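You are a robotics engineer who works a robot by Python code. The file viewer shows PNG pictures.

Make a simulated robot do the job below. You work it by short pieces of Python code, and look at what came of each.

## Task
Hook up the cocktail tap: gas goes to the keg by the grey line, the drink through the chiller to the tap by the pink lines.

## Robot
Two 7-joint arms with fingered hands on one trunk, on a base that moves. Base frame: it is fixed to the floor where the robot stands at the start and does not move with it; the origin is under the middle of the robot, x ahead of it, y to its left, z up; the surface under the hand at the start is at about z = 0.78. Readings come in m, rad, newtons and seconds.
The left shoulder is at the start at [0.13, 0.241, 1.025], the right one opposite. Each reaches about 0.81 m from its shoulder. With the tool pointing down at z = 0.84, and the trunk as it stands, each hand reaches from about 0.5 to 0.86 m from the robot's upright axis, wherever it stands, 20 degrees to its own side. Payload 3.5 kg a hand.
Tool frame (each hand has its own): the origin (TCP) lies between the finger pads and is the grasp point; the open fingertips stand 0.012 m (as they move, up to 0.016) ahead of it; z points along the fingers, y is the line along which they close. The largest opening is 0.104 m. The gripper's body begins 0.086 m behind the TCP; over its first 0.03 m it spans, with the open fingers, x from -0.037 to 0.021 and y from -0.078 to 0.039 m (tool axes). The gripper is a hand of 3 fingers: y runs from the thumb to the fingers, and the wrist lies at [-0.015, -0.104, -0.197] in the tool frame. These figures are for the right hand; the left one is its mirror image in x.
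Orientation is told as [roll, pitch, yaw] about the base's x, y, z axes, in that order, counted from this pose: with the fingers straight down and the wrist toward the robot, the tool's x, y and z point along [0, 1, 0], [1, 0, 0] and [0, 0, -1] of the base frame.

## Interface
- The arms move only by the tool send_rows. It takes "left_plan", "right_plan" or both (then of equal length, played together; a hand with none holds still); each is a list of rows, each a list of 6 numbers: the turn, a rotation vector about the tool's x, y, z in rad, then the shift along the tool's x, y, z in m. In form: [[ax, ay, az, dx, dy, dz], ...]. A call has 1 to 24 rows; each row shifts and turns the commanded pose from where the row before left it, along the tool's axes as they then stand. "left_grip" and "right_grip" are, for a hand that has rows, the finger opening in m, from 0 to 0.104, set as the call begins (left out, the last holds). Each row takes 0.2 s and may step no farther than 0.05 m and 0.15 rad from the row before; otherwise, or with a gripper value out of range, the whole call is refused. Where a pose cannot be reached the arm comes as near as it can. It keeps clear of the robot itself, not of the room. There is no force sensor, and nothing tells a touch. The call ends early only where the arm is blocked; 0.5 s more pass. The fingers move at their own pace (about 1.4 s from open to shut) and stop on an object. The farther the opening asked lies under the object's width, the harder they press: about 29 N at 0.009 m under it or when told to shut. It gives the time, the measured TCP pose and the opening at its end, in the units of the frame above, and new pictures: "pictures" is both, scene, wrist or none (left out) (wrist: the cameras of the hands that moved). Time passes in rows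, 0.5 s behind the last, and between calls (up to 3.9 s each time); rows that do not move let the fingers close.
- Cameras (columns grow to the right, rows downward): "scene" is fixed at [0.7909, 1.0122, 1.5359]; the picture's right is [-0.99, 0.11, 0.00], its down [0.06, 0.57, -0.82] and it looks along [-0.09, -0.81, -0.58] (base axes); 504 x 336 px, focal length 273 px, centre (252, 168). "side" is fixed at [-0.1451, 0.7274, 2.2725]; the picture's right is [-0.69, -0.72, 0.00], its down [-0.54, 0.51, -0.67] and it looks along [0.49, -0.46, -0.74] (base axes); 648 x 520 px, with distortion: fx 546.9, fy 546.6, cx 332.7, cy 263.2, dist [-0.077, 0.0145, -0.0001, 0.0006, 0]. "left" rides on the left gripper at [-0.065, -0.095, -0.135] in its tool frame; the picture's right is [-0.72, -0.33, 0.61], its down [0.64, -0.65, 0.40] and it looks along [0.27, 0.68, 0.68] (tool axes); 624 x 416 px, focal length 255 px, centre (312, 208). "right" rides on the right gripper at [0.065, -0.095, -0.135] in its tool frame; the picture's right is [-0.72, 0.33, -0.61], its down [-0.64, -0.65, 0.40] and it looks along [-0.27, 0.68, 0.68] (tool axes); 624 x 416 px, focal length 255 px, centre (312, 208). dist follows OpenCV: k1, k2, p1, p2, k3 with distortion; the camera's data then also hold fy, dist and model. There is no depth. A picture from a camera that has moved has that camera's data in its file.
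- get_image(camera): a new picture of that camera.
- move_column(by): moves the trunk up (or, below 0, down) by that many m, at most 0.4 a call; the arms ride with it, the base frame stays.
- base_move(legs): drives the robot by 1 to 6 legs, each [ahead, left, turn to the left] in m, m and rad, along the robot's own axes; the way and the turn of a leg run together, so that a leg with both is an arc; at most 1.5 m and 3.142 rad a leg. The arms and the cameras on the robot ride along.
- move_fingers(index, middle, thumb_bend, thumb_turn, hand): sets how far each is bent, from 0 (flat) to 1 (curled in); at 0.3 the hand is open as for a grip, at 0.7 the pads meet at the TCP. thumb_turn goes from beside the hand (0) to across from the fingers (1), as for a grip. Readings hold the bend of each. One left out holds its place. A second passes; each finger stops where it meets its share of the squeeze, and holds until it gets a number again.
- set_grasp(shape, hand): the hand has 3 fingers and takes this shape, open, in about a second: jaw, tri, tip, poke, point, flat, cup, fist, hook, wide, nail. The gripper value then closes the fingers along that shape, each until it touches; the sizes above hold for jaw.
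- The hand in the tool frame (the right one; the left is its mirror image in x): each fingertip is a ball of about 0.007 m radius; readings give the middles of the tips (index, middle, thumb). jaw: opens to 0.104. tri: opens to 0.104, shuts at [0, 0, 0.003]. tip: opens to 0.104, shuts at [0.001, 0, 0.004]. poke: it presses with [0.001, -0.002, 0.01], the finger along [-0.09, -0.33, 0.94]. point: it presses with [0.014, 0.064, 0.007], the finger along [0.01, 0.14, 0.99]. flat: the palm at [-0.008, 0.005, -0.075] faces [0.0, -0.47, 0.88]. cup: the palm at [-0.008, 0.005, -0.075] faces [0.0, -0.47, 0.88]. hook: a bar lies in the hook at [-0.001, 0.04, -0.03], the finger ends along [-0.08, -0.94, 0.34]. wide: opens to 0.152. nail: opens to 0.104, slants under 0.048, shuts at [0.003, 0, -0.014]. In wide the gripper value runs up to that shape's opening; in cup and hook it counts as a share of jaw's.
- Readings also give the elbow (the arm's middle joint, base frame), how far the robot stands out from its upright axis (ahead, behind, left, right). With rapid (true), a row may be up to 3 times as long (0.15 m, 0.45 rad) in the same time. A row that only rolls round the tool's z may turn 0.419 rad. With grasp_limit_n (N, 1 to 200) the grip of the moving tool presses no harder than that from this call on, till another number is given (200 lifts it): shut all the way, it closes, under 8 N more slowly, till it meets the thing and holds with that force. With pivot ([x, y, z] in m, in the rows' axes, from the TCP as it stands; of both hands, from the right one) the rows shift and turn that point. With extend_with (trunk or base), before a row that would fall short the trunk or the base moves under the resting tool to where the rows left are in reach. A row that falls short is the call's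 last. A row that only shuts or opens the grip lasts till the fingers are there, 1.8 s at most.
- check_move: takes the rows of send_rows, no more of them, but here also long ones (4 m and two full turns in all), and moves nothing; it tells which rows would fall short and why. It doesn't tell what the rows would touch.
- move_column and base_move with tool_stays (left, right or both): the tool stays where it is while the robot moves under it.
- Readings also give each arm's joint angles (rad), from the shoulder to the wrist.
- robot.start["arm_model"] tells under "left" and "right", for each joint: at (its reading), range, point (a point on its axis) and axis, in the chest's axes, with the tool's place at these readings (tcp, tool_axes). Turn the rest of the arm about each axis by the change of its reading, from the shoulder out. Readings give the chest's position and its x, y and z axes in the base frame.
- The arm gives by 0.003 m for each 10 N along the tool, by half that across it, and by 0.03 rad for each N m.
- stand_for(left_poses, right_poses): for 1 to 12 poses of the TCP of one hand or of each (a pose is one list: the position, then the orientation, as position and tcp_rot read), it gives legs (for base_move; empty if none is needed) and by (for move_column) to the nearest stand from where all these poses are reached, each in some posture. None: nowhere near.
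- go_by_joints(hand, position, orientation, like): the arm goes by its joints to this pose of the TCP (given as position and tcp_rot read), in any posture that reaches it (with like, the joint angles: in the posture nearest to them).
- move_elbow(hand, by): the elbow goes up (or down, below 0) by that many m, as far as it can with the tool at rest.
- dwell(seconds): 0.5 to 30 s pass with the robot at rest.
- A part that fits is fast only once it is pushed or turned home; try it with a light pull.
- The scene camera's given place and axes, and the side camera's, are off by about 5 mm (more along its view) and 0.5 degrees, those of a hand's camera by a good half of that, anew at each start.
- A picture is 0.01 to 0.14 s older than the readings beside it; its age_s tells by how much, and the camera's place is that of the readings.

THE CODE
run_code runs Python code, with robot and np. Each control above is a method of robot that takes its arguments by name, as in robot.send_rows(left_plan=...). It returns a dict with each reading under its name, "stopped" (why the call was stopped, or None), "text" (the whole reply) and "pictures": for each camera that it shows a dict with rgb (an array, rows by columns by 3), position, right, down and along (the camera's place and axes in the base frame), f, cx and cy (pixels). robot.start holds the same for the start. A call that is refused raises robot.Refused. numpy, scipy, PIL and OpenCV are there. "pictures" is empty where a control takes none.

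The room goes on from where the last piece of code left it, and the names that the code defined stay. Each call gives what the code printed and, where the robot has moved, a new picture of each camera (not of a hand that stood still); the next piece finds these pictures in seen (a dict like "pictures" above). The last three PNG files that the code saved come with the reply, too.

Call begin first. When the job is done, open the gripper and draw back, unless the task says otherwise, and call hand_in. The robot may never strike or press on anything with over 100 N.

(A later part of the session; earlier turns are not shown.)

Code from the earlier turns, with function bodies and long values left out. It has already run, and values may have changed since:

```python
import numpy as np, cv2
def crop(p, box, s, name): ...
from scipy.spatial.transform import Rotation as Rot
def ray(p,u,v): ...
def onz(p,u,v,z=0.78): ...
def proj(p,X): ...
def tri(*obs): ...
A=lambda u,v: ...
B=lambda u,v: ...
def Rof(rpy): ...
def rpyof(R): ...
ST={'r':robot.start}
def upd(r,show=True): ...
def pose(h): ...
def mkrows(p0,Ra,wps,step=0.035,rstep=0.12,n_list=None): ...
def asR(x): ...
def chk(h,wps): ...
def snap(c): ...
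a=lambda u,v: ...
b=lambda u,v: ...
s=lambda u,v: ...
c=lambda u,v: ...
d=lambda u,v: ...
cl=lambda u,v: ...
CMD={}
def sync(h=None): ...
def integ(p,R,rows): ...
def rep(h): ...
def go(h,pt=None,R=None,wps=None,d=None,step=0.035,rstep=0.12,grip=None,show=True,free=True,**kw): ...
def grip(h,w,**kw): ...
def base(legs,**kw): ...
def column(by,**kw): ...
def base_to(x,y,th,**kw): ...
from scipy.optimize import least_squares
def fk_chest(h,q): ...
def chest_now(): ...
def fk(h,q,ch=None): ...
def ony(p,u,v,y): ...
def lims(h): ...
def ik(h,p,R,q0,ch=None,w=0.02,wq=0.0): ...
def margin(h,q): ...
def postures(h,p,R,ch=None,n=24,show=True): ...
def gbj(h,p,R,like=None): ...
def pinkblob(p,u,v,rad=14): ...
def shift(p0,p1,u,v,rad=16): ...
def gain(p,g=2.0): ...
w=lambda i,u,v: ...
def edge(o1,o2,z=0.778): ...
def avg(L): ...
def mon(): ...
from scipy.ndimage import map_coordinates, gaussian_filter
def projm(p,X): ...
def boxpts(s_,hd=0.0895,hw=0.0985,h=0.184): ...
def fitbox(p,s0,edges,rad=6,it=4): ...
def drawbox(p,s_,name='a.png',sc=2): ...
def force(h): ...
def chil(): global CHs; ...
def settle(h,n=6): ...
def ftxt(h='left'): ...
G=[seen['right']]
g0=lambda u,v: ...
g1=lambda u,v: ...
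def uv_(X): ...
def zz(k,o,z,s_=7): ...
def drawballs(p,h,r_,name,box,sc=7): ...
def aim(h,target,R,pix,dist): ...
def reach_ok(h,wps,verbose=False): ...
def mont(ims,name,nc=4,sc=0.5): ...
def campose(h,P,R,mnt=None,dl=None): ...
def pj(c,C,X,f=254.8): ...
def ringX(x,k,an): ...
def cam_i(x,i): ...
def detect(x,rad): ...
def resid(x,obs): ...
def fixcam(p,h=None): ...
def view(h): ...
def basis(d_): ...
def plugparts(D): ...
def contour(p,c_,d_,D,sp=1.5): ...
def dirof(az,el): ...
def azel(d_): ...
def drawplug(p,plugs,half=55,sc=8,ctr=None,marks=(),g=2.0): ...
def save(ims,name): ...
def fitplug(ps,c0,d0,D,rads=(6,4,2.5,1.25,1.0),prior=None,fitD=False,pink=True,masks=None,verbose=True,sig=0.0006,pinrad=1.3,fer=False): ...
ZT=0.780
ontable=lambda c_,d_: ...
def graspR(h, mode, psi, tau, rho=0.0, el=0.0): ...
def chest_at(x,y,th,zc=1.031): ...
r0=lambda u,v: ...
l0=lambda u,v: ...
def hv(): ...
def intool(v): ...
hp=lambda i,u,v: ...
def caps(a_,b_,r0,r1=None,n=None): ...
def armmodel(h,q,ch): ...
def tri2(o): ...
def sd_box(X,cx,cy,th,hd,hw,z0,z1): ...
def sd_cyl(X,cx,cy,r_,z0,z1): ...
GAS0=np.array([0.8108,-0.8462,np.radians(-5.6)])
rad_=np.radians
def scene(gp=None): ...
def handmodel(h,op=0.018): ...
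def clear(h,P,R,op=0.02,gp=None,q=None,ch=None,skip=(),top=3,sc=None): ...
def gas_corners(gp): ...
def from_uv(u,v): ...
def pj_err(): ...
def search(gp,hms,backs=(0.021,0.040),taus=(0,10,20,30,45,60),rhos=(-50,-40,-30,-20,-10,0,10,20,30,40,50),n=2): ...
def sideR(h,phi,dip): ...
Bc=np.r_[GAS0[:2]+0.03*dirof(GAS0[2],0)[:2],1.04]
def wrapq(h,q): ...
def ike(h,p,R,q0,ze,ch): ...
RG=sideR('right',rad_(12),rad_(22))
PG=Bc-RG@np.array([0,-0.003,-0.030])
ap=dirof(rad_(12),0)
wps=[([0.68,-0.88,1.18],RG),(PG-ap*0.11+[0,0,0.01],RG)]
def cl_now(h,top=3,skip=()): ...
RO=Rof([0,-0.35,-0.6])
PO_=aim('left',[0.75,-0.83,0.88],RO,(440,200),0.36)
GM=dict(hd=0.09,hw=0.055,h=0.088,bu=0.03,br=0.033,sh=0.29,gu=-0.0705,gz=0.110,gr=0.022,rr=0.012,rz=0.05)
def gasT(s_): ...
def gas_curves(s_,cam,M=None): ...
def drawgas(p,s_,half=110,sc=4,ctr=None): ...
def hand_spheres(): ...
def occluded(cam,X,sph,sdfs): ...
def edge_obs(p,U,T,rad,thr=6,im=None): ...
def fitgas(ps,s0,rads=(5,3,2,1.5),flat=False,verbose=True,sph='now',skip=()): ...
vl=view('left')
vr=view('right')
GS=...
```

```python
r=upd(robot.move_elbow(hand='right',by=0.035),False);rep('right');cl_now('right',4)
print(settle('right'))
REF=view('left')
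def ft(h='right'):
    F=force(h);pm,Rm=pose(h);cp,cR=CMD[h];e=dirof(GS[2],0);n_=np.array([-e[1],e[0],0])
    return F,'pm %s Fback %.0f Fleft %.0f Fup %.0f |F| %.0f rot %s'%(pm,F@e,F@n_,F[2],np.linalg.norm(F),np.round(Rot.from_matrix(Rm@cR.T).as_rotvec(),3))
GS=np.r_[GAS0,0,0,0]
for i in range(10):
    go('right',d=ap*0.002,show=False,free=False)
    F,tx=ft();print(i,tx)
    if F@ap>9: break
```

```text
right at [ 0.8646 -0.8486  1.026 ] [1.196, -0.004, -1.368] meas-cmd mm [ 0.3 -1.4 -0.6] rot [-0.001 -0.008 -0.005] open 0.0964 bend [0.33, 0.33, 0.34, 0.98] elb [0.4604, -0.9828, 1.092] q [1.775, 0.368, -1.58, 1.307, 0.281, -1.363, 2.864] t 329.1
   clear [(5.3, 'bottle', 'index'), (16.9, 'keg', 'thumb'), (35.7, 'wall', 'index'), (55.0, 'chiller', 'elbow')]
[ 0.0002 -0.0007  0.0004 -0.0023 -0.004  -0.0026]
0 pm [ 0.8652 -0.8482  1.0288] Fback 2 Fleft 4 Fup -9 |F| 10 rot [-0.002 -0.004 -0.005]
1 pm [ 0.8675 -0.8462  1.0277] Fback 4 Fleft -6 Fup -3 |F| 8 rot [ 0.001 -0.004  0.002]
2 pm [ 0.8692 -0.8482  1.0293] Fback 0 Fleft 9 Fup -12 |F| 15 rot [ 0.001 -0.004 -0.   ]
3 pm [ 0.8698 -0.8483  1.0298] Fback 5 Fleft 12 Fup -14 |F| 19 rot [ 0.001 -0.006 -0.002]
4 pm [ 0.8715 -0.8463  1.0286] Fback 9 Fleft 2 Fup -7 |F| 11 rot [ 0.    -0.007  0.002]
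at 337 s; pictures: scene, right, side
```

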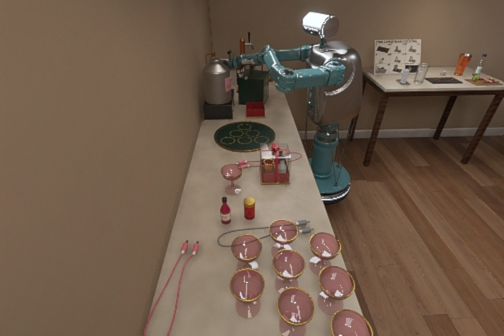

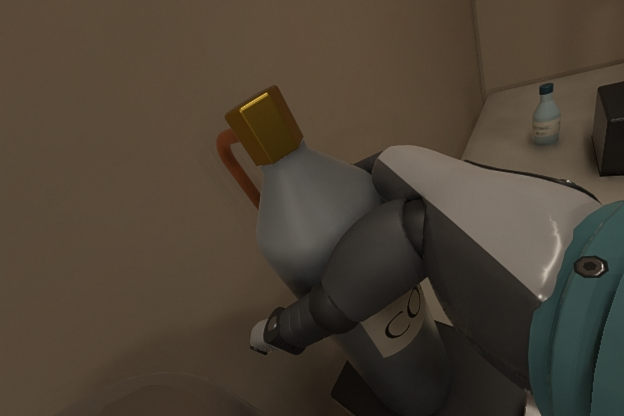

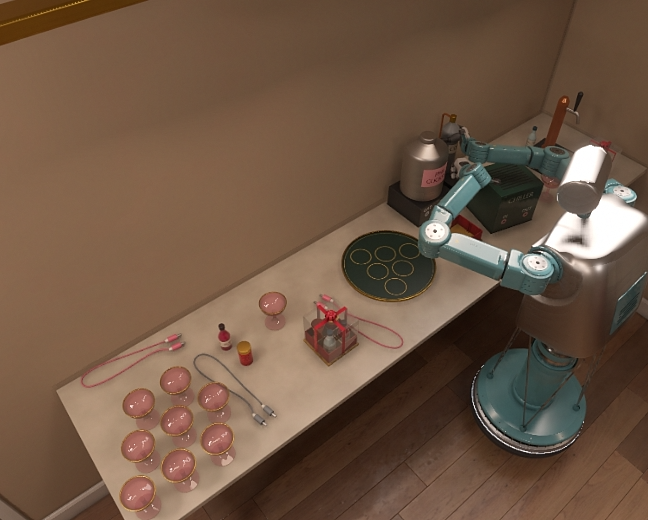

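```python
r=grip('right',0.0)
print(ft()[1])
v=view('left');crop(gain(v),(290,90,530,330),5,'a.png')
```

```text
right at [ 0.8718 -0.8461  1.0287] [1.198, -0.005, -1.365] meas-cmd mm [-2.5 -0.3  1.7] rot [ 0.    -0.006  0.001] open 0.0847 bend [0.33, 0.41, 0.38, 0.98] elb [0.4629, -0.9699, 1.0603] q [1.66, 0.333, -1.375, 1.258, 0.15, -1.363, 2.733] t 337.7
  tips [[0.0061, 0.055, 0.0042], [-0.011, 0.0452, 0.0039], [-0.0004, -0.0518, 0.0025]]
pm [ 0.8718 -0.8461  1.0287] Fback 8 Fleft 1 Fup -8 |F| 11 rot [ 0.    -0.006  0.001]
at 338 s; pictures: scene, right, side, a.png
```

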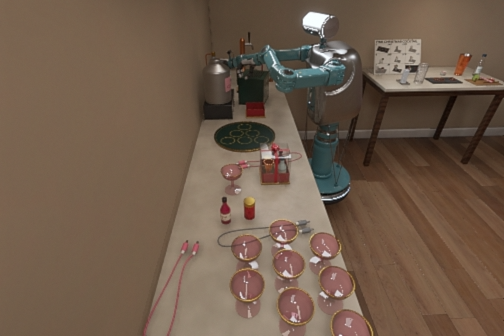

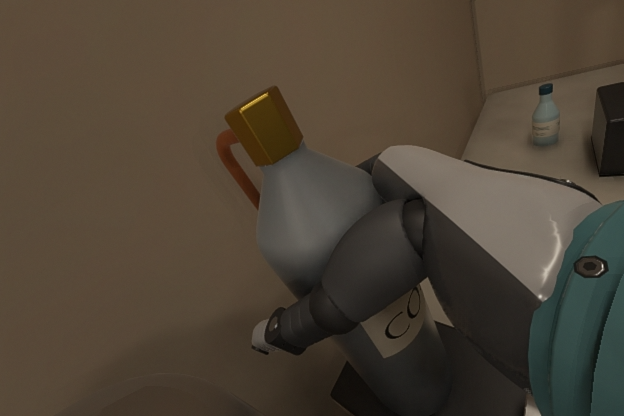

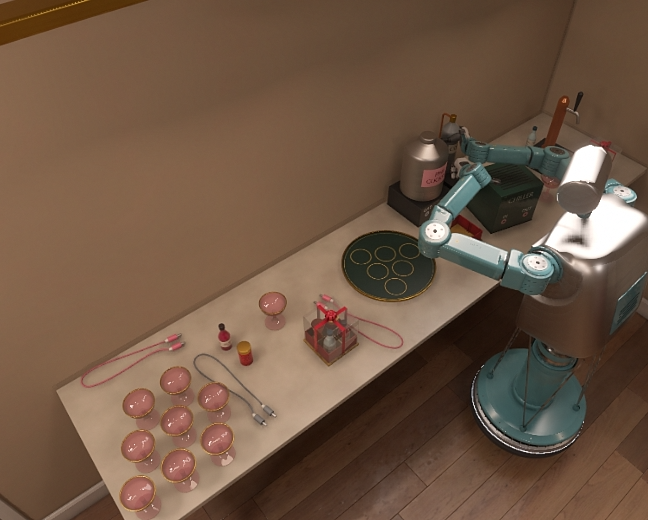

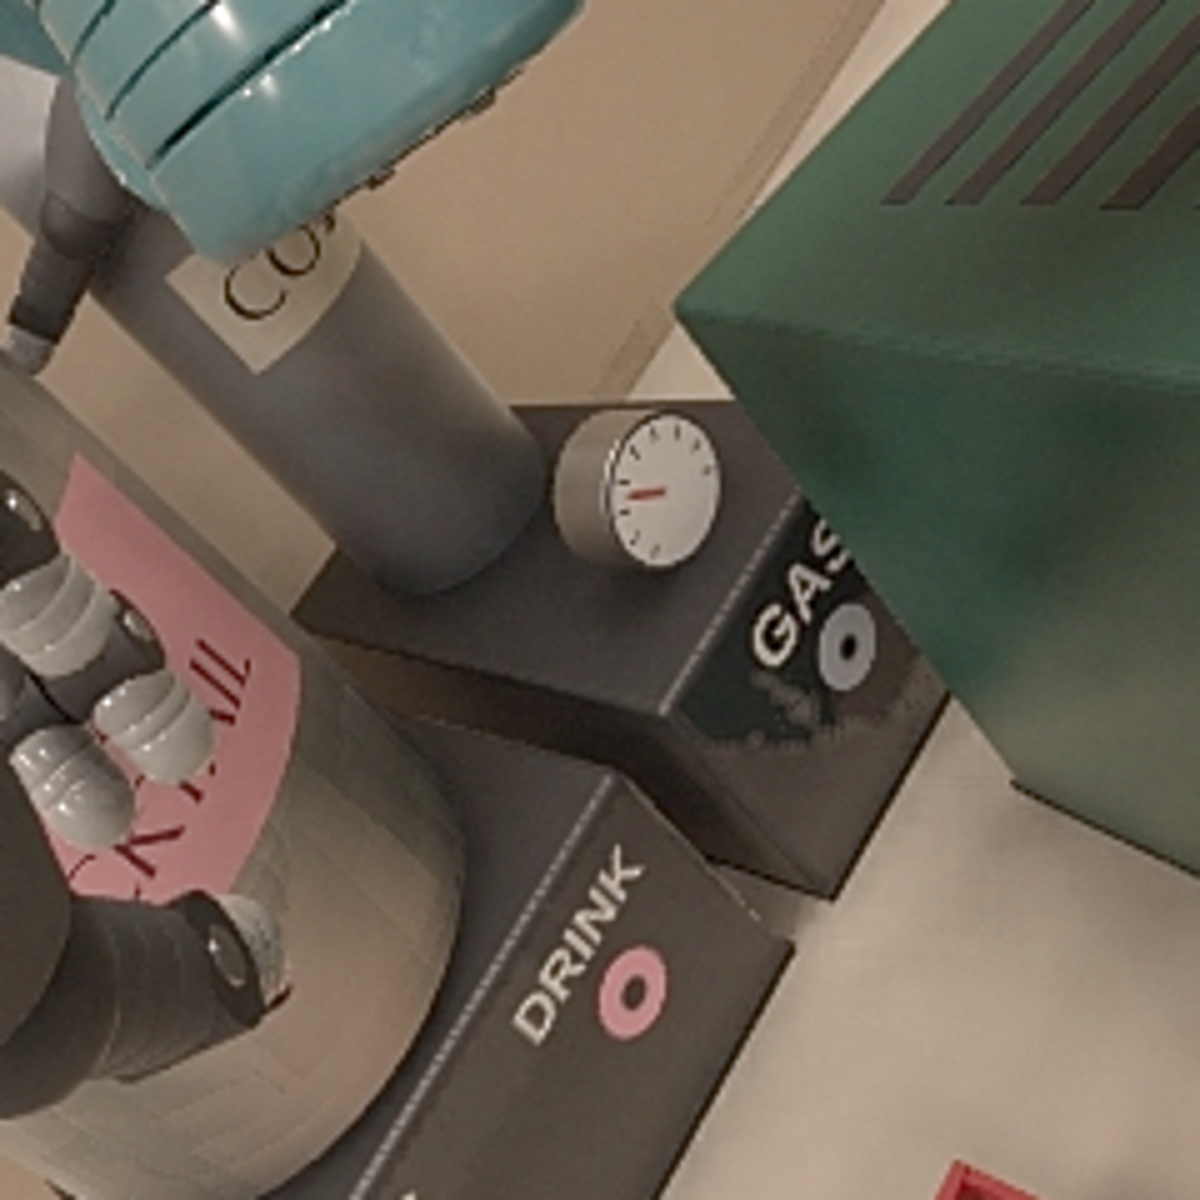

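```python
for i in range(2):
    r=upd(robot.dwell(seconds=1.5),False);print(r['right_opening'],r['right_bend'],r['right_fingertips'],ft()[1])
print(r['text'][:1500])
```

```text
0.0748 [0.33, 0.56, 0.37, 0.99] [[0.0061, 0.055, 0.0042], [-0.0113, 0.0244, 0.0039], [-0.0008, -0.0532, 0.0022]] pm [ 0.8719 -0.8462  1.0288] Fback 7 Fleft 1 Fup -8 |F| 11 rot [ 0.    -0.006  0.001]
0.0752 [0.33, 0.57, 0.38, 0.99] [[0.0061, 0.055, 0.0042], [-0.0113, 0.0244, 0.0039], [-0.0008, -0.0483, 0.0029]] pm [ 0.8717 -0.8463  1.0289] Fback 8 Fleft 2 Fup -9 |F| 12 rot [-0.002 -0.01  -0.003]
time: 340.7
left_position: [0.6628, -0.6702, 1.0234]
left_tcp_rot: [0.0, -0.351, -0.595]
left_opening: 0.0194
left_shape: jaw
left_bend: [0.62, 0.62, 0.63, 1.0]
left_fingertips: [[-0.0056, 0.0165, 0.0042], [0.0109, 0.0178, 0.0042], [0.0002, -0.0183, 0.0033]]
left_joint angles: [1.808, 0.504, -1.332, 1.927, 0.874, -1.169, 0.976]
left_elbow: [0.485, -0.2953, 1.1086]
right_position: [0.8717, -0.8463, 1.0289]
right_tcp_rot: [1.201, -0.008, -1.369]
right_opening: 0.0752
right_shape: jaw
right_bend: [0.33, 0.57, 0.38, 0.99]
right_fingertips: [[0.0061, 0.055, 0.0042], [-0.0113, 0.0244, 0.0039], [-0.0008, -0.0483, 0.0029]]
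right_joint angles: [1.66, 0.332, -1.375, 1.257, 0.148, -1.365, 2.737]
right_elbow: [0.4625, -0.9715, 1.0613]
trunk travel left (down, up): [-0.197, 0.557]
robot x, y, heading: [0.0859, -0.634, -0.055]
stands out: [0.825, 0.24, 0.426, 0.383]
chest position: [0.1675, -0.6413, 1.102]
chest axes: [[0.9728, -0.0566, -0.2245], [0.058, 0.9983, -0.0001], [0.2241, -0.013, 0.9745]]
at 341 s; pictures: scene, right, side
```

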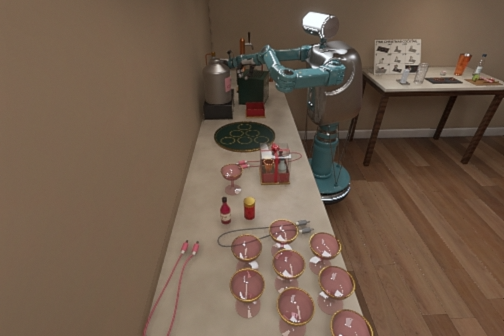

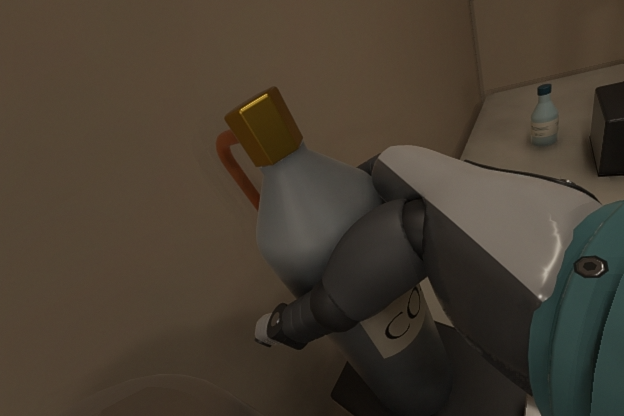

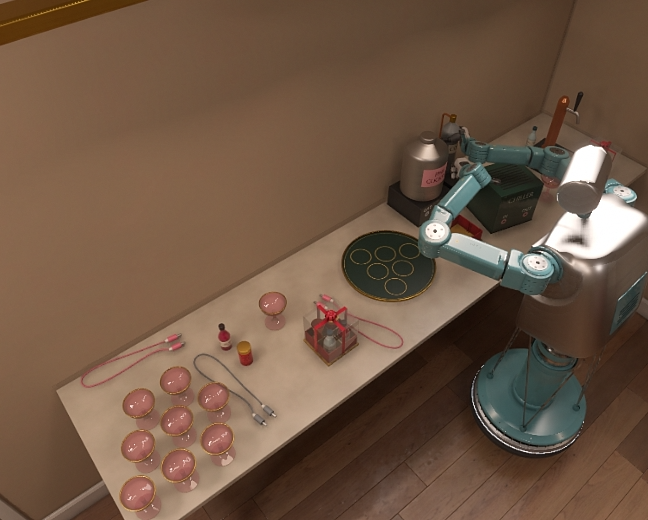

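```python
for i in range(4):
    r=upd(robot.dwell(seconds=1.5),False);print(r['right_opening'],r['right_bend'],r['right_fingertips'],ft()[1])
v=view('left');crop(gain(v),(220,30,460,270),5,'a.png')
```

```text
0.0752 [0.33, 0.57, 0.38, 0.99] [[0.0061, 0.055, 0.0042], [-0.0113, 0.0244, 0.0039], [-0.0008, -0.0483, 0.0029]] pm [ 0.8717 -0.8463  1.029 ] Fback 8 Fleft 2 Fup -9 |F| 12 rot [-0.002 -0.01  -0.003]
0.075 [0.34, 0.56, 0.37, 0.99] [[0.0055, 0.0525, 0.0052], [-0.0113, 0.0244, 0.0039], [-0.0009, -0.0495, 0.0021]] pm [ 0.8717 -0.8463  1.0289] Fback 8 Fleft 2 Fup -9 |F| 12 rot [-0.002 -0.01  -0.003]
0.0758 [0.33, 0.56, 0.37, 0.99] [[0.0069, 0.0543, 0.0037], [-0.0113, 0.0244, 0.0039], [-0.0009, -0.0495, 0.0021]] pm [ 0.8717 -0.8463  1.0289] Fback 8 Fleft 2 Fup -9 |F| 12 rot [-0.002 -0.01  -0.003]
0.0758 [0.33, 0.56, 0.37, 0.99] [[0.0069, 0.0543, 0.0037], [-0.0113, 0.0244, 0.0039], [-0.0009, -0.0495, 0.0021]] pm [ 0.8717 -0.8463  1.0289] Fback 8 Fleft 2 Fup -9 |F| 12 rot [-0.002 -0.01  -0.003]
at 347 s; pictures: scene, side, a.png
```

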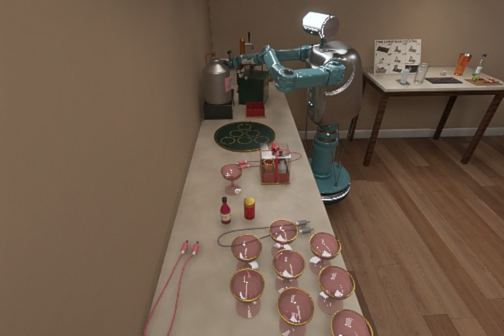

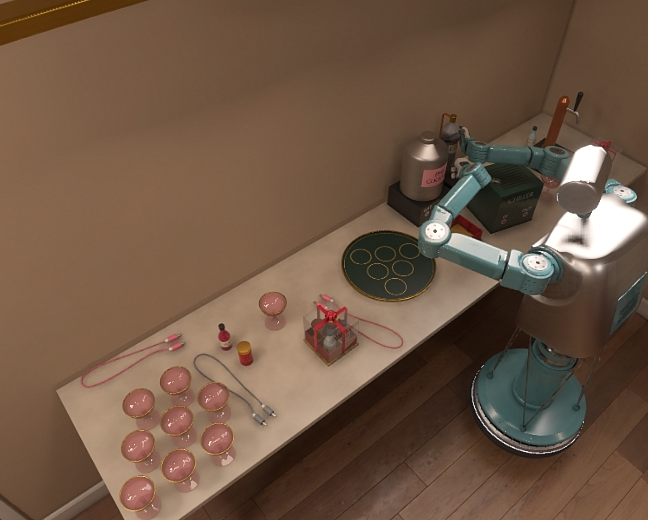

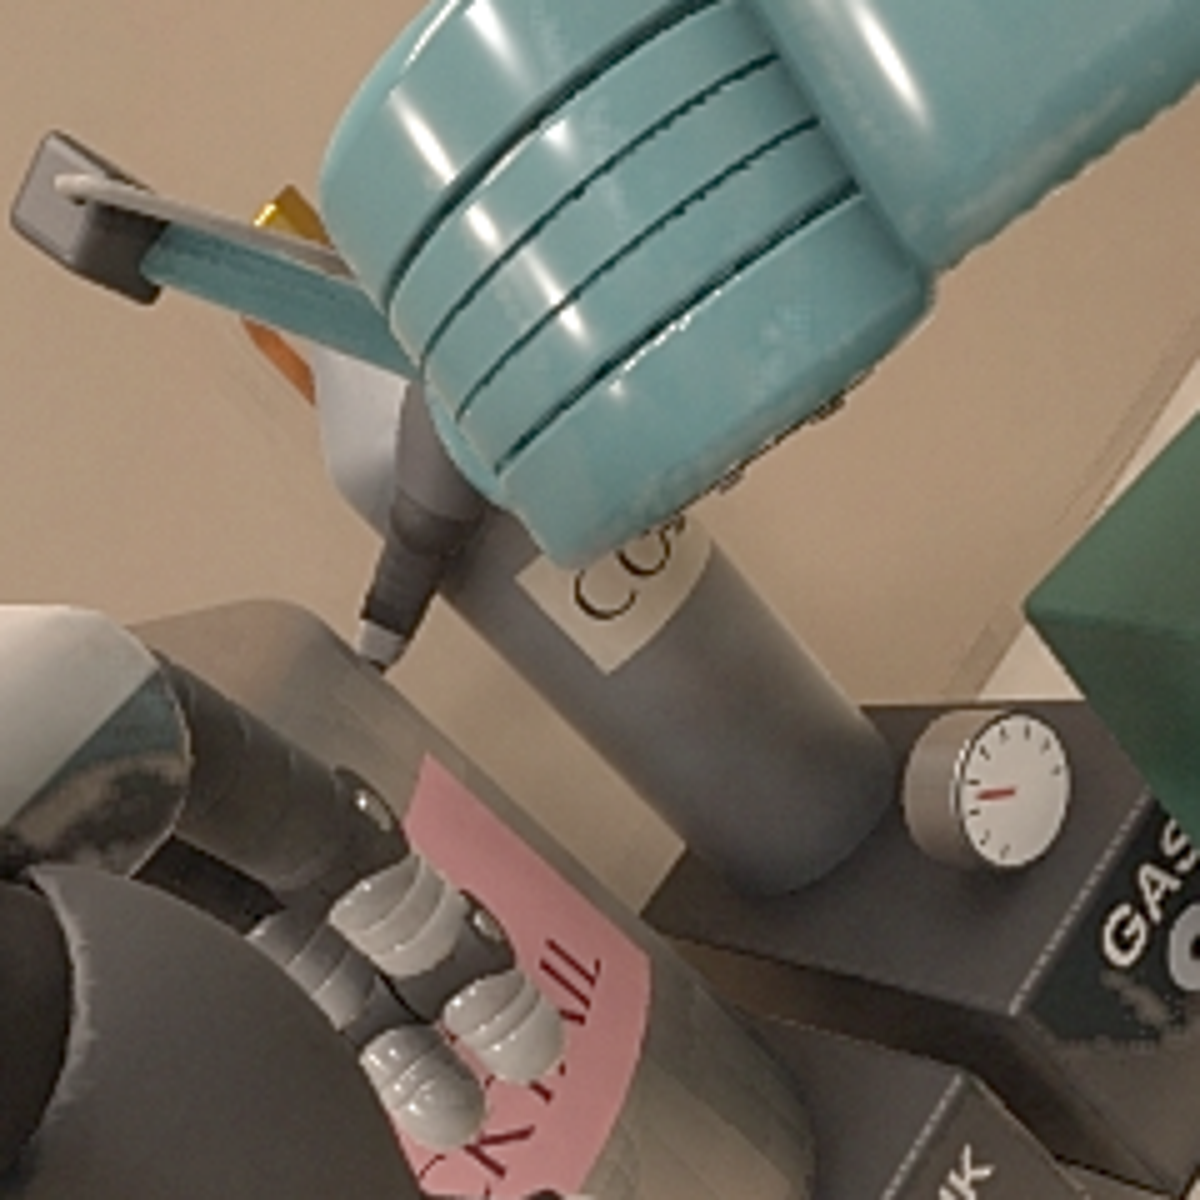

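```python
def raycast_gas(p,uv,s_):
    t_,R=gasT(s_);o,dv=ray(p,*uv);o=R.T@(o-t_);dv=R.T@dv;best=None
    Y=o+np.arange(0.1,0.7,0.0002)[:,None]*dv
    dd=np.minimum.reduce([sd_box(Y,0,0,0,.09,.055,0,.09),sd_cyl(Y,GM['bu'],0,GM['br'],0,0.30),sd_box(Y,GM['gu']+0.01,0,0,0.01,0.02,0.09,0.132)])
    j=np.argmax(dd<0.0002) if (dd<0.0002).any() else dd.argmin()
    return Y[j]
class Trk:
    def __init__(s,cam,uvs,stat,s0):
        s.cam=cam;s.v=view(cam);s.U=np.array(uvs,np.float32);s.S=np.array(stat,np.float32);s.S0=s.S.copy();s.s=np.r_[s0,np.zeros(6-len(s0))]
        s.Y=np.array([raycast_gas(s.v,u,s.s) for u in s.U]);t_,R=gasT(s.s);s.off=projm(s.v,s.Y@R.T+t_)-s.U
        s.g=s.gray(s.v);s.g0=s.g;s.ok=np.ones(len(s.U),bool);s.gk=s.g;s.Uk=s.U.copy()
        P,Rh=pose('right');s.hb=t_+R@[GM['bu'],0,0.26];s.hl=Rh.T@(s.hb-P)
    def gray(s,v): return np.clip(cv2.GaussianBlur(cv2.cvtColor(v['rgb'],cv2.COLOR_RGB2GRAY).astype(np.float32),(0,0),0.7)*1.8,0,255).astype(np.uint8)
    def lk(s,g0,g1,U0,U1):
        q,st,er=cv2.calcOpticalFlowPyrLK(g0,g1,U0.reshape(-1,1,2).copy(),U1.reshape(-1,1,2).copy(),winSize=(13,13),maxLevel=1,flags=cv2.OPTFLOW_USE_INITIAL_FLOW);return q.reshape(-1,2),er.ravel()
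    def step(s,wh=0.002):
        g=s.gray(snap(s.cam));s.U,er=s.lk(s.gk,g,s.Uk,s.U);s.S,es=s.lk(s.g0,g,s.S0,s.S);sh=np.median(s.S-s.S0,0)
        if np.abs(s.U-s.Uk).max()>5: s.gk=g;s.Uk=s.U.copy()
        P,Rh=pose('right');hb=P+Rh@s.hl;sp=s.s.copy()
        def f(z):
            t_,R=gasT(z);e=((projm(s.v,s.Y@R.T+t_)-s.off-(s.U-sh))[s.ok]).ravel()/0.2
            zc=np.array([(R@[a_*0.09,b_*0.055,0]+t_)[2]-ZT for a_ in(-1,1) for b_ in(-1,1)])
            return np.r_[np.sign(e)*2*np.sqrt(np.log1p((e/2)**2)),zc.min()/0.0001,(t_+R@[GM['bu'],0,0.26]-hb)[:2]/wh,(z-sp)/[.005,.005,.05,.005,.03,.03]]
        so=least_squares(f,s.s,x_scale=[.001,.001,.01,.001,.01,.01],max_nfev=30);s.s=so.x;t_,R=gasT(s.s)
        s.res=np.linalg.norm(projm(s.v,s.Y@R.T+t_)-s.off-(s.U-sh),axis=1)
        s.lift={k:round(float((R@[a_*0.09,b_*0.055,0]+t_)[2]-ZT)*1000,1) for k,(a_,b_) in dict(FL=(-1,1),FR=(-1,-1),BL=(1,1),BR=(1,-1)).items()}
        return 'shift %s turn %.1f lift %s res %s'%(np.round((s.s[:2]-GAS0[:2])*1000,1),np.degrees(s.s[2]-GAS0[2]),list(s.lift.values()),np.round(s.res,1).tolist())
TK=Trk('left',[(422.3,187.5),(444.5,217),(458.9,218.9),(456.1,269.3),(422.5,232),(341.1,164.1),(338.5,148.5)],[(416,288),(396,292),(414,264),(425,150),(482,129),(378,354)],GAS0)
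print(TK.Y);print(TK.step())
CMD['right']=(CMD['right'][0],CMD['right'][1])
e=dirof(GS[2],0);n_=np.array([-e[1],e[0],0]);dBL=0.87*e+0.5*n_
for i in range(12):
    go('right',d=dBL*0.0017,show=False,free=False)
    F,tx=ft();print(i,tx,'|',TK.step())
    if np.linalg.norm(F)>62 or ST['r']['stopped'] or max(TK.lift.values())>2.5: break
```

```text
[[-0.0691 -0.0006  0.1164]
 [-0.0902  0.0158  0.0764]
 [-0.0901  0.0003  0.0509]
 [-0.0902  0.0542  0.0028]
 [-0.0852  0.0513  0.0902]
 [ 0.0083  0.0265  0.1986]
 [ 0.0002  0.0166  0.2198]]
shift [-0.2  0.3] turn 0.0 lift [0.3, 0.1, 0.1, -0.0] res [0.0, 0.0, 0.0, 0.1, 0.1, 0.2, 0.2]
0 pm [ 0.8731 -0.8462  1.0296] Fback 7 Fleft 5 Fup -13 |F| 15 rot [-0.002 -0.009 -0.003] | shift [ 0.4 -0.1] turn 0.1 lift [0.2, 0.4, -0.0, 0.2] res [0.1, 0.0, 0.1, 0.0, 0.1, 0.2, 0.2]
1 pm [ 0.8743 -0.8464  1.0309] Fback 6 Fleft 11 Fup -20 |F| 24 rot [-0.    -0.008 -0.003] | shift [-0.3 -0.3] turn -0.2 lift [1.6, 2.0, 0.0, 0.4] res [0.2, 0.1, 0.1, 0.0, 0.3, 0.4, 0.3]
2 pm [ 0.8753 -0.8475  1.0305] Fback 6 Fleft 22 Fup -17 |F| 29 rot [ 0.002 -0.008 -0.003] | shift [-0.4  0.2] turn -0.1 lift [2.5, 2.7, -0.0, 0.1] res [0.1, 0.1, 0.2, 0.1, 0.4, 0.2, 0.3]
at 348 s; pictures: scene, right, side
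```

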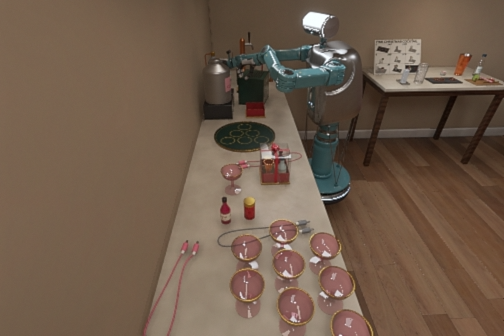

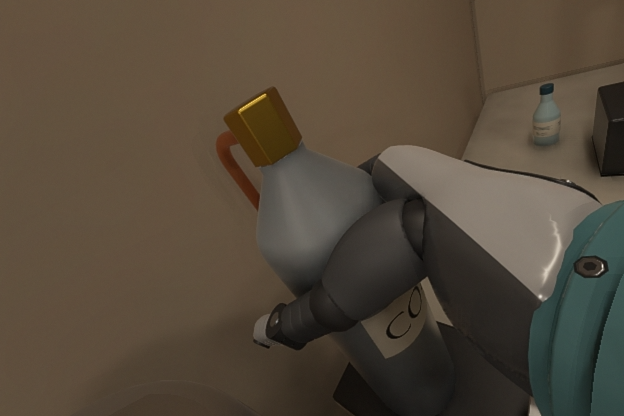

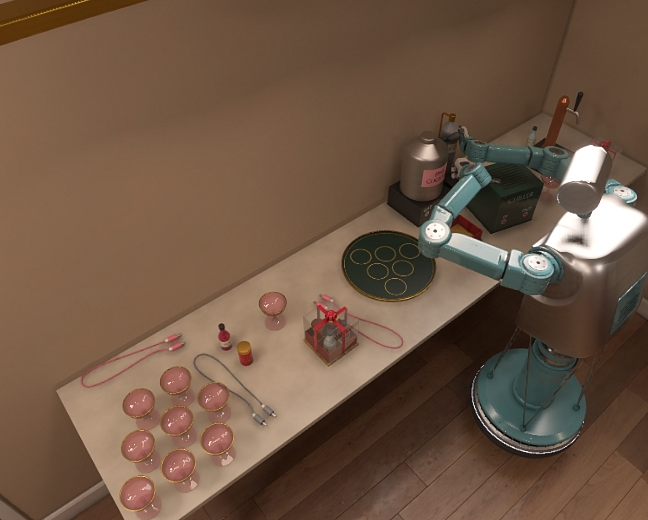

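```python
def stp(d=None,R=None,pt=None):
    go('right',pt,R,d=d,show=False,free=False)
    F,tx=ft();print(tx,'|',TK.step());return F
F=stp([0,0,0.003]);F=stp([0,0,0.002])
for i in range(6):
    F=stp(n_*0.0015)
    if np.linalg.norm(F)>55 or ST['r']['stopped'] or TK.lift['BR']>1.0: break
```

```text
pm [ 0.8776 -0.8473  1.0326] Fback -2 Fleft 22 Fup -14 |F| 26 rot [ 0.002 -0.008 -0.001] | shift [-1.7  1. ] turn -0.0 lift [4.9, 4.7, 0.2, -0.0] res [0.1, 0.1, 0.3, 0.6, 0.1, 0.2, 0.3]
pm [ 0.8777 -0.8472  1.0327] Fback 0 Fleft 22 Fup -2 |F| 22 rot [ 0.004 -0.006 -0.001] | shift [-1.6  2. ] turn 0.3 lift [5.3, 4.5, 0.9, -0.0] res [0.2, 0.1, 0.3, 1.3, 0.1, 0.4, 0.7]
pm [ 0.8776 -0.8471  1.0328] Fback -1 Fleft 31 Fup -2 |F| 31 rot [ 0.004 -0.006 -0.003] | shift [-1.9  1.1] turn -0.0 lift [5.1, 4.9, 0.2, -0.0] res [0.2, 0.1, 0.3, 0.5, 0.1, 0.2, 0.2]
pm [ 0.8783 -0.8451  1.0309] Fback -0 Fleft 28 Fup 9 |F| 30 rot [ 0.005 -0.008 -0.001] | shift [-1.8  1.1] turn 0.2 lift [5.1, 5.5, -0.0, 0.3] res [0.2, 0.0, 0.3, 0.5, 0.3, 0.3, 0.3]
pm [ 0.8784 -0.8438  1.0316] Fback -1 Fleft 29 Fup 5 |F| 30 rot [ 0.005 -0.008 -0.   ] | shift [-1.6  1.9] turn 0.8 lift [5.5, 5.6, -0.0, 0.1] res [0.2, 0.1, 0.3, 0.7, 0.2, 1.2, 0.2]
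pm [ 0.8786 -0.8428  1.0319] Fback -2 Fleft 32 Fup 3 |F| 33 rot [ 0.003 -0.009 -0.   ] | shift [-2.1  0.4] turn 0.2 lift [5.5, 6.8, 0.0, 1.2] res [0.3, 0.1, 0.5, 0.3, 0.2, 0.4, 0.3]
at 351 s; pictures: scene, right, side
```

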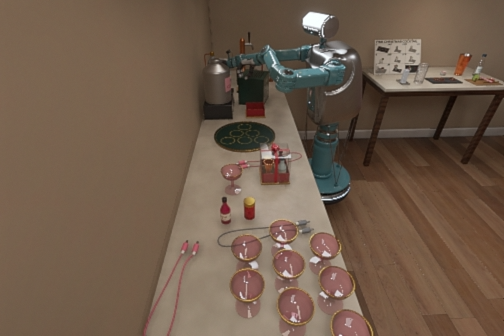

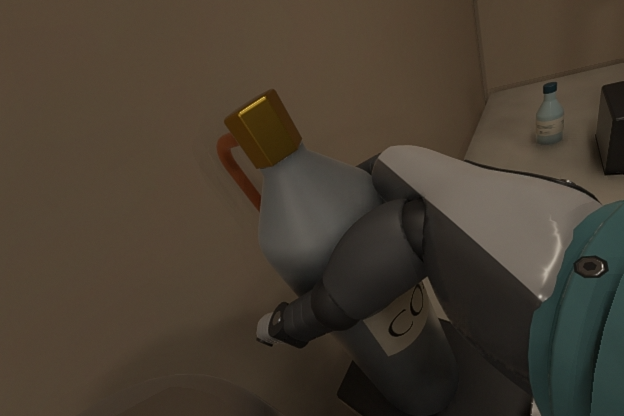

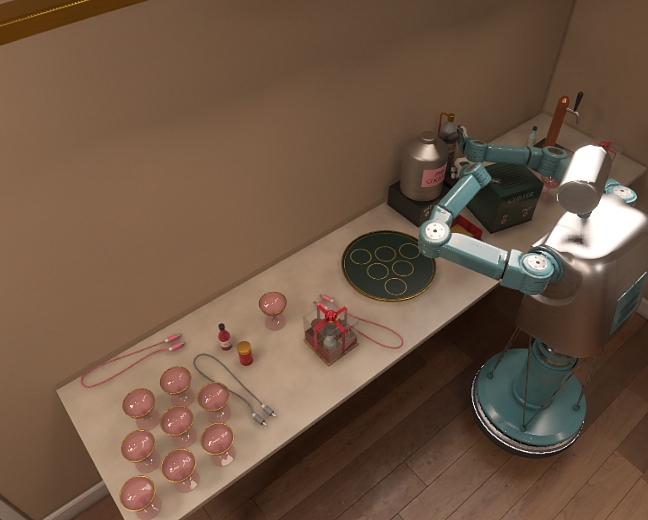

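```python
def corner(name,s_=None):
    t_,R=gasT(TK.s if s_ is None else s_);a_,b_=dict(FL=(-1,1),FR=(-1,-1),BL=(1,1),BR=(1,-1))[name];return R@[a_*0.09,b_*0.055,0]+t_
def swing(pv,ang_):
    cp,cR=CMD['right'];Rz=Rot.from_euler('z',ang_).as_matrix();return stp(pt=pv+Rz@(cp-pv),R=Rz@cR)
F=stp(n_*0.002)
pv=corner('BL');print(pv)
for i in range(4):
    F=swing(pv,rad_(1.5))
    if ST['r']['stopped']: break
cl_now('right',4,skip=('bottle',));print({k:uv_(corner(k)) for k in('FL','FR','BL','BR')})
```

```text
pm [ 0.8794 -0.8404  1.0325] Fback -5 Fleft 30 Fup -2 |F| 30 rot [ 0.003 -0.01  -0.   ] | shift [-1.6  1.4] turn 0.5 lift [6.0, 7.5, -0.0, 1.5] res [0.2, 0.1, 0.4, 0.7, 0.2, 0.8, 0.2]
[ 0.9036 -0.798   0.78  ]
pm [ 0.8793 -0.8424  1.0324] Fback -2 Fleft 38 Fup 1 |F| 38 rot [ 0.005 -0.012 -0.001] | shift [-1.3 -1. ] turn 1.3 lift [5.7, 7.3, 0.0, 1.6] res [0.3, 0.1, 0.5, 0.3, 0.2, 0.5, 0.3]
pm [ 0.88   -0.8412  1.0315] Fback 2 Fleft 27 Fup 6 |F| 28 rot [ 0.007 -0.011 -0.005] | shift [ 0.2 -3. ] turn 2.5 lift [5.3, 6.7, -0.0, 1.4] res [0.2, 0.1, 0.3, 0.4, 0.1, 0.4, 0.2]
pm [ 0.8813 -0.843   1.0334] Fback -3 Fleft 34 Fup -5 |F| 34 rot [ 0.01  -0.012 -0.01 ] | shift [ 1.2 -5. ] turn 3.9 lift [5.9, 7.0, -0.0, 1.1] res [0.2, 0.1, 0.4, 0.3, 0.2, 0.1, 0.2]
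pm [ 0.8816 -0.8437  1.0309] Fback 2 Fleft 35 Fup 11 |F| 37 rot [ 0.009 -0.009 -0.003] | shift [ 4.4 -9.1] turn 5.2 lift [4.5, 6.1, 0.0, 1.6] res [0.2, 0.2, 0.3, 0.2, 0.2, 0.4, 0.2]
   clear [(17.8, 'wall', 'index'), (25.6, 'keg', 'thumb'), (26.1, 'chiller', 'elbow'), (121.7, 'gauge', 'flange')]
{'FL': array([0.0023, 0.0366]), 'FR': array([ 0.0085, -0.0733]), 'BL': array([0.182 , 0.0466]), 'BR': array([ 0.1881, -0.0633])}
at 354 s; pictures: scene, right, side
```

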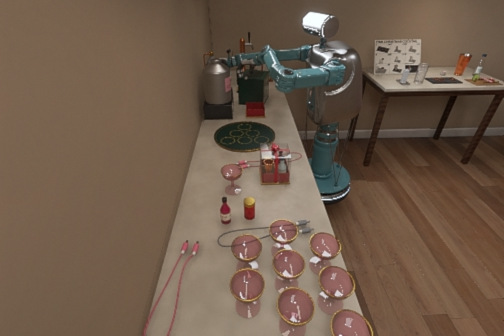

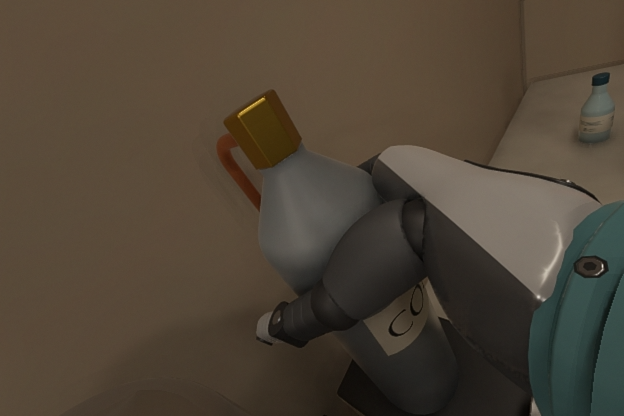

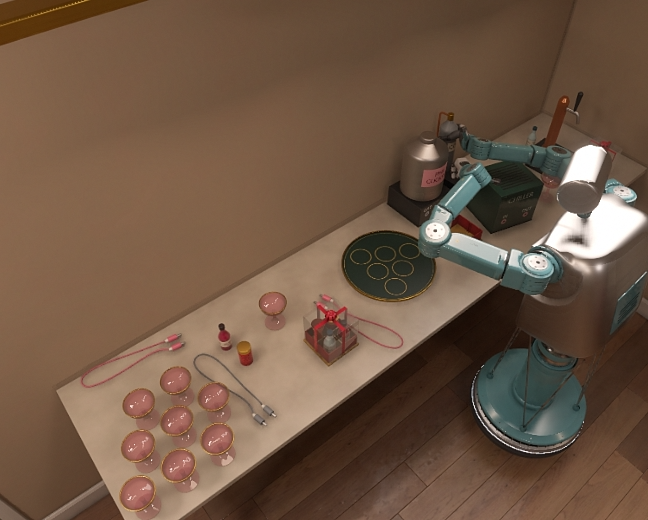

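```python
GS=TK.s.copy();e=dirof(GS[2],0);n_=np.array([-e[1],e[0],0])
for i in range(12):
    F=stp(-n_*0.002)
    if np.linalg.norm(F)>55 or ST['r']['stopped'] or TK.lift['BL']>1.3: break
print(ST['r']['right_bend'])
```

```text
pm [ 0.8819 -0.8445  1.031 ] Fback 5 Fleft 27 Fup 10 |F| 29 rot [ 0.009 -0.009 -0.003] | shift [ 3.7 -7.8] turn 5.9 lift [5.4, 5.4, -0.0, -0.0] res [0.1, 0.2, 0.3, 0.4, 0.2, 0.5, 0.4]
pm [ 0.8823 -0.8473  1.0318] Fback 2 Fleft 32 Fup 5 |F| 33 rot [ 0.011 -0.008 -0.003] | shift [  5.1 -10.3] turn 5.4 lift [4.0, 4.5, 0.0, 0.5] res [0.2, 0.2, 0.2, 0.1, 0.5, 0.4, 0.3]
pm [ 0.8837 -0.8475  1.0315] Fback -2 Fleft 22 Fup 5 |F| 23 rot [ 0.011 -0.007 -0.001] | shift [ 4.5 -9.2] turn 6.0 lift [4.9, 4.6, 0.3, -0.0] res [0.1, 0.2, 0.2, 0.1, 0.2, 0.1, 0.3]
pm [ 0.8838 -0.8478  1.0316] Fback -1 Fleft 11 Fup 3 |F| 12 rot [ 0.009 -0.008 -0.   ] | shift [ 4.3 -9.4] turn 5.8 lift [5.1, 4.8, 0.2, -0.0] res [0.1, 0.3, 0.2, 0.2, 0.3, 0.1, 0.4]
pm [ 0.8834 -0.848   1.0314] Fback 2 Fleft -0 Fup 4 |F| 5 rot [ 0.008 -0.009  0.001] | shift [  5.1 -10.2] turn 5.6 lift [4.0, 4.2, -0.0, 0.2] res [0.2, 0.3, 0.2, 0.1, 0.4, 0.4, 0.4]
pm [ 0.8832 -0.8495  1.0318] Fback 3 Fleft -4 Fup 2 |F| 5 rot [ 0.006 -0.007 -0.   ] | shift [  5.8 -11.3] turn 5.3 lift [3.4, 4.0, 0.0, 0.5] res [0.3, 0.3, 0.1, 0.1, 0.7, 1.2, 0.2]
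pm [ 0.8824 -0.8504  1.0304] Fback 9 Fleft -11 Fup 11 |F| 18 rot [ 0.004 -0.007 -0.002] | shift [  5.5 -10.5] turn 5.5 lift [3.8, 4.0, -0.0, 0.2] res [0.2, 0.4, 0.1, 0.1, 0.4, 0.6, 0.4]
pm [ 0.8826 -0.8509  1.0305] Fback 9 Fleft -21 Fup 10 |F| 24 rot [ 0.004 -0.007 -0.002] | shift [  5.4 -10.3] turn 5.6 lift [4.0, 4.2, -0.0, 0.1] res [0.2, 0.3, 0.1, 0.1, 0.3, 0.6, 0.3]
pm [ 0.8825 -0.8542  1.0317] Fback 7 Fleft -13 Fup 3 |F| 15 rot [ 0.002 -0.01  -0.007] | shift [  5.9 -10.3] turn 5.9 lift [3.5, 2.9, 0.6, -0.0] res [0.3, 0.4, 0.1, 0.1, 0.3, 0.5, 0.2]
pm [ 0.8812 -0.8551  1.0317] Fback 13 Fleft -21 Fup 4 |F| 25 rot [ 0.004 -0.009 -0.007] | shift [  5.5 -10.2] turn 6.1 lift [4.4, 3.0, 1.4, -0.0] res [0.4, 0.4, 0.2, 0.1, 0.3, 0.6, 0.3]
[0.35, 0.57, 0.41, 0.99]
at 359 s; pictures: scene, right, side
```

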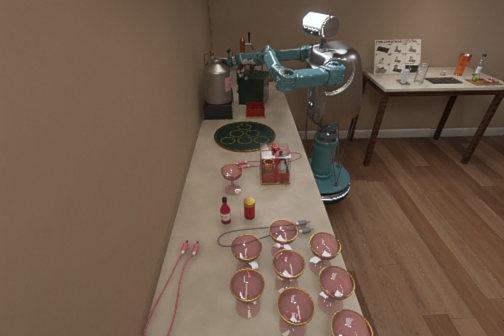

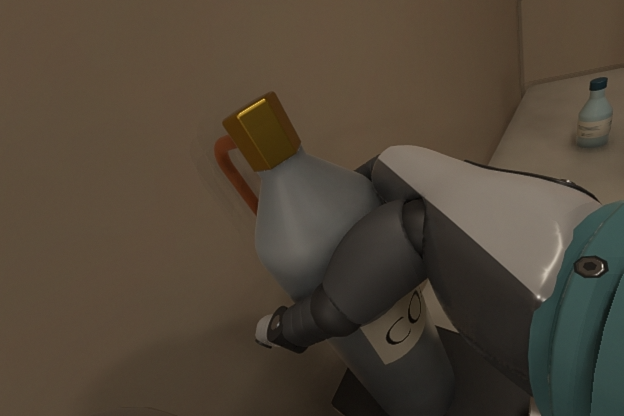

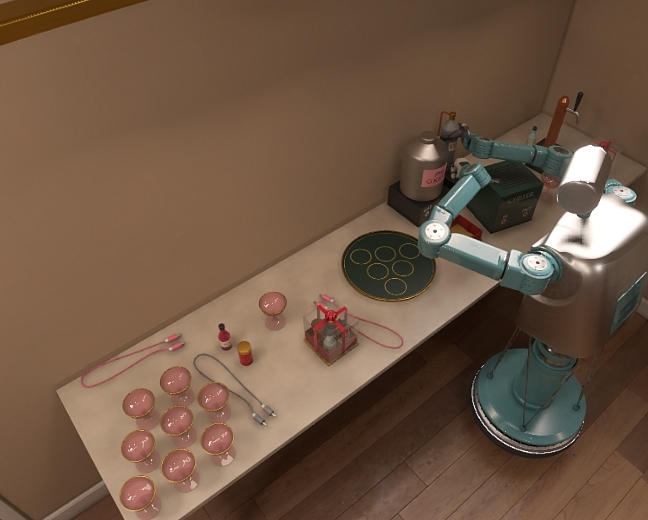

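```python
def upd_ok():
    t_,R=gasT(TK.s);X=TK.Y@R.T+t_
    TK.ok&=~occluded(TK.v['position'],X,None,[(scene()['chiller'],0.009)])
F=stp(-n_*0.001+e*0.0007)
pv=corner('BR');print(pv,uv_(pv))
for i in range(6):
    upd_ok();F=swing(pv,rad_(1.5));GS=TK.s.copy()
    if ST['r']['stopped'] or np.linalg.norm(F)>50: break
cl_now('right',4,skip=('bottle',));print({k:uv_(corner(k)) for k in('FL','FR','BL','BR')},TK.ok,ST['r']['right_joint angles'],ST['r']['right_bend'])
v=view('left');save(drawgas(v,TK.s,half=110,sc=5),'a.png')
```

```text
pm [ 0.8813 -0.8556  1.0318] Fback 16 Fleft -25 Fup 4 |F| 29 rot [ 0.004 -0.009 -0.007] | shift [  5.1 -10.5] turn 6.0 lift [4.7, 3.3, 1.4, -0.0] res [0.6, 0.4, 0.3, 0.2, 0.3, 0.4, 0.3]
[ 0.9062 -0.9111  0.78  ] [ 0.1895 -0.0633]
pm [ 0.8815 -0.8558  1.0317] Fback 10 Fleft -26 Fup 2 |F| 28 rot [ 0.003 -0.009 -0.006] | shift [  2.2 -13.4] turn 6.6 lift [5.8, 4.7, 1.1, -0.0] res [2.1, 0.3, 1.2, 0.3, 0.2, 0.2, 0.5]
pm [ 0.8788 -0.8583  1.0321] Fback 14 Fleft -15 Fup 2 |F| 21 rot [ 0.002 -0.01  -0.012] | shift [  0.1 -17.5] turn 6.9 lift [5.6, 5.2, 0.4, -0.0] res [2.1, 0.8, 2.8, 0.2, 0.2, 0.3, 0.4]
pm [ 0.8791 -0.8576  1.0334] Fback 7 Fleft -23 Fup -9 |F| 25 rot [ 0.004 -0.013 -0.011] | shift [ -1.  -19.9] turn 8.3 lift [5.5, 5.3, 0.2, -0.0] res [1.8, 0.8, 13.1, 0.1, 0.3, 0.3, 0.5]
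pm [ 0.8768 -0.8605  1.032 ] Fback 10 Fleft -10 Fup 2 |F| 15 rot [ 0.    -0.006 -0.007] | shift [ -2.7 -21.8] turn 8.7 lift [7.4, 6.4, 1.0, -0.0] res [3.1, 0.8, 13.3, 0.1, 0.3, 0.7, 0.5]
pm [ 0.8775 -0.8588  1.0336] Fback 2 Fleft -23 Fup -11 |F| 26 rot [ 0.003 -0.008 -0.01 ] | shift [ -2.8 -23.6] turn 10.5 lift [7.2, 6.2, 1.0, -0.0] res [5.7, 2.6, 10.7, 0.1, 0.1, 0.7, 0.6]
pm [ 0.8748 -0.8596  1.0331] Fback 8 Fleft -25 Fup -7 |F| 27 rot [ 0.002 -0.01  -0.01 ] | shift [ -2.5 -24.7] turn 12.4 lift [6.5, 4.6, 1.8, -0.0] res [7.0, 3.7, 13.1, 0.0, 0.1, 0.7, 0.5]
   clear [(17.4, 'wall', 'index'), (43.4, 'keg', 'thumb'), (46.5, 'chiller', 'elbow'), (121.4, 'glass1', 'elbow')]
{'FL': array([-0.0091,  0.0085]), 'FR': array([ 0.0108, -0.0997]), 'BL': array([0.1679, 0.0409]), 'BR': array([ 0.1877, -0.0672])} [False False False  True  True  True  True] [1.635, 0.511, -1.339, 1.358, 0.239, -1.056, 2.592] [0.33, 0.57, 0.37, 0.99]
at 363 s; pictures: scene, right, side, a.png
```

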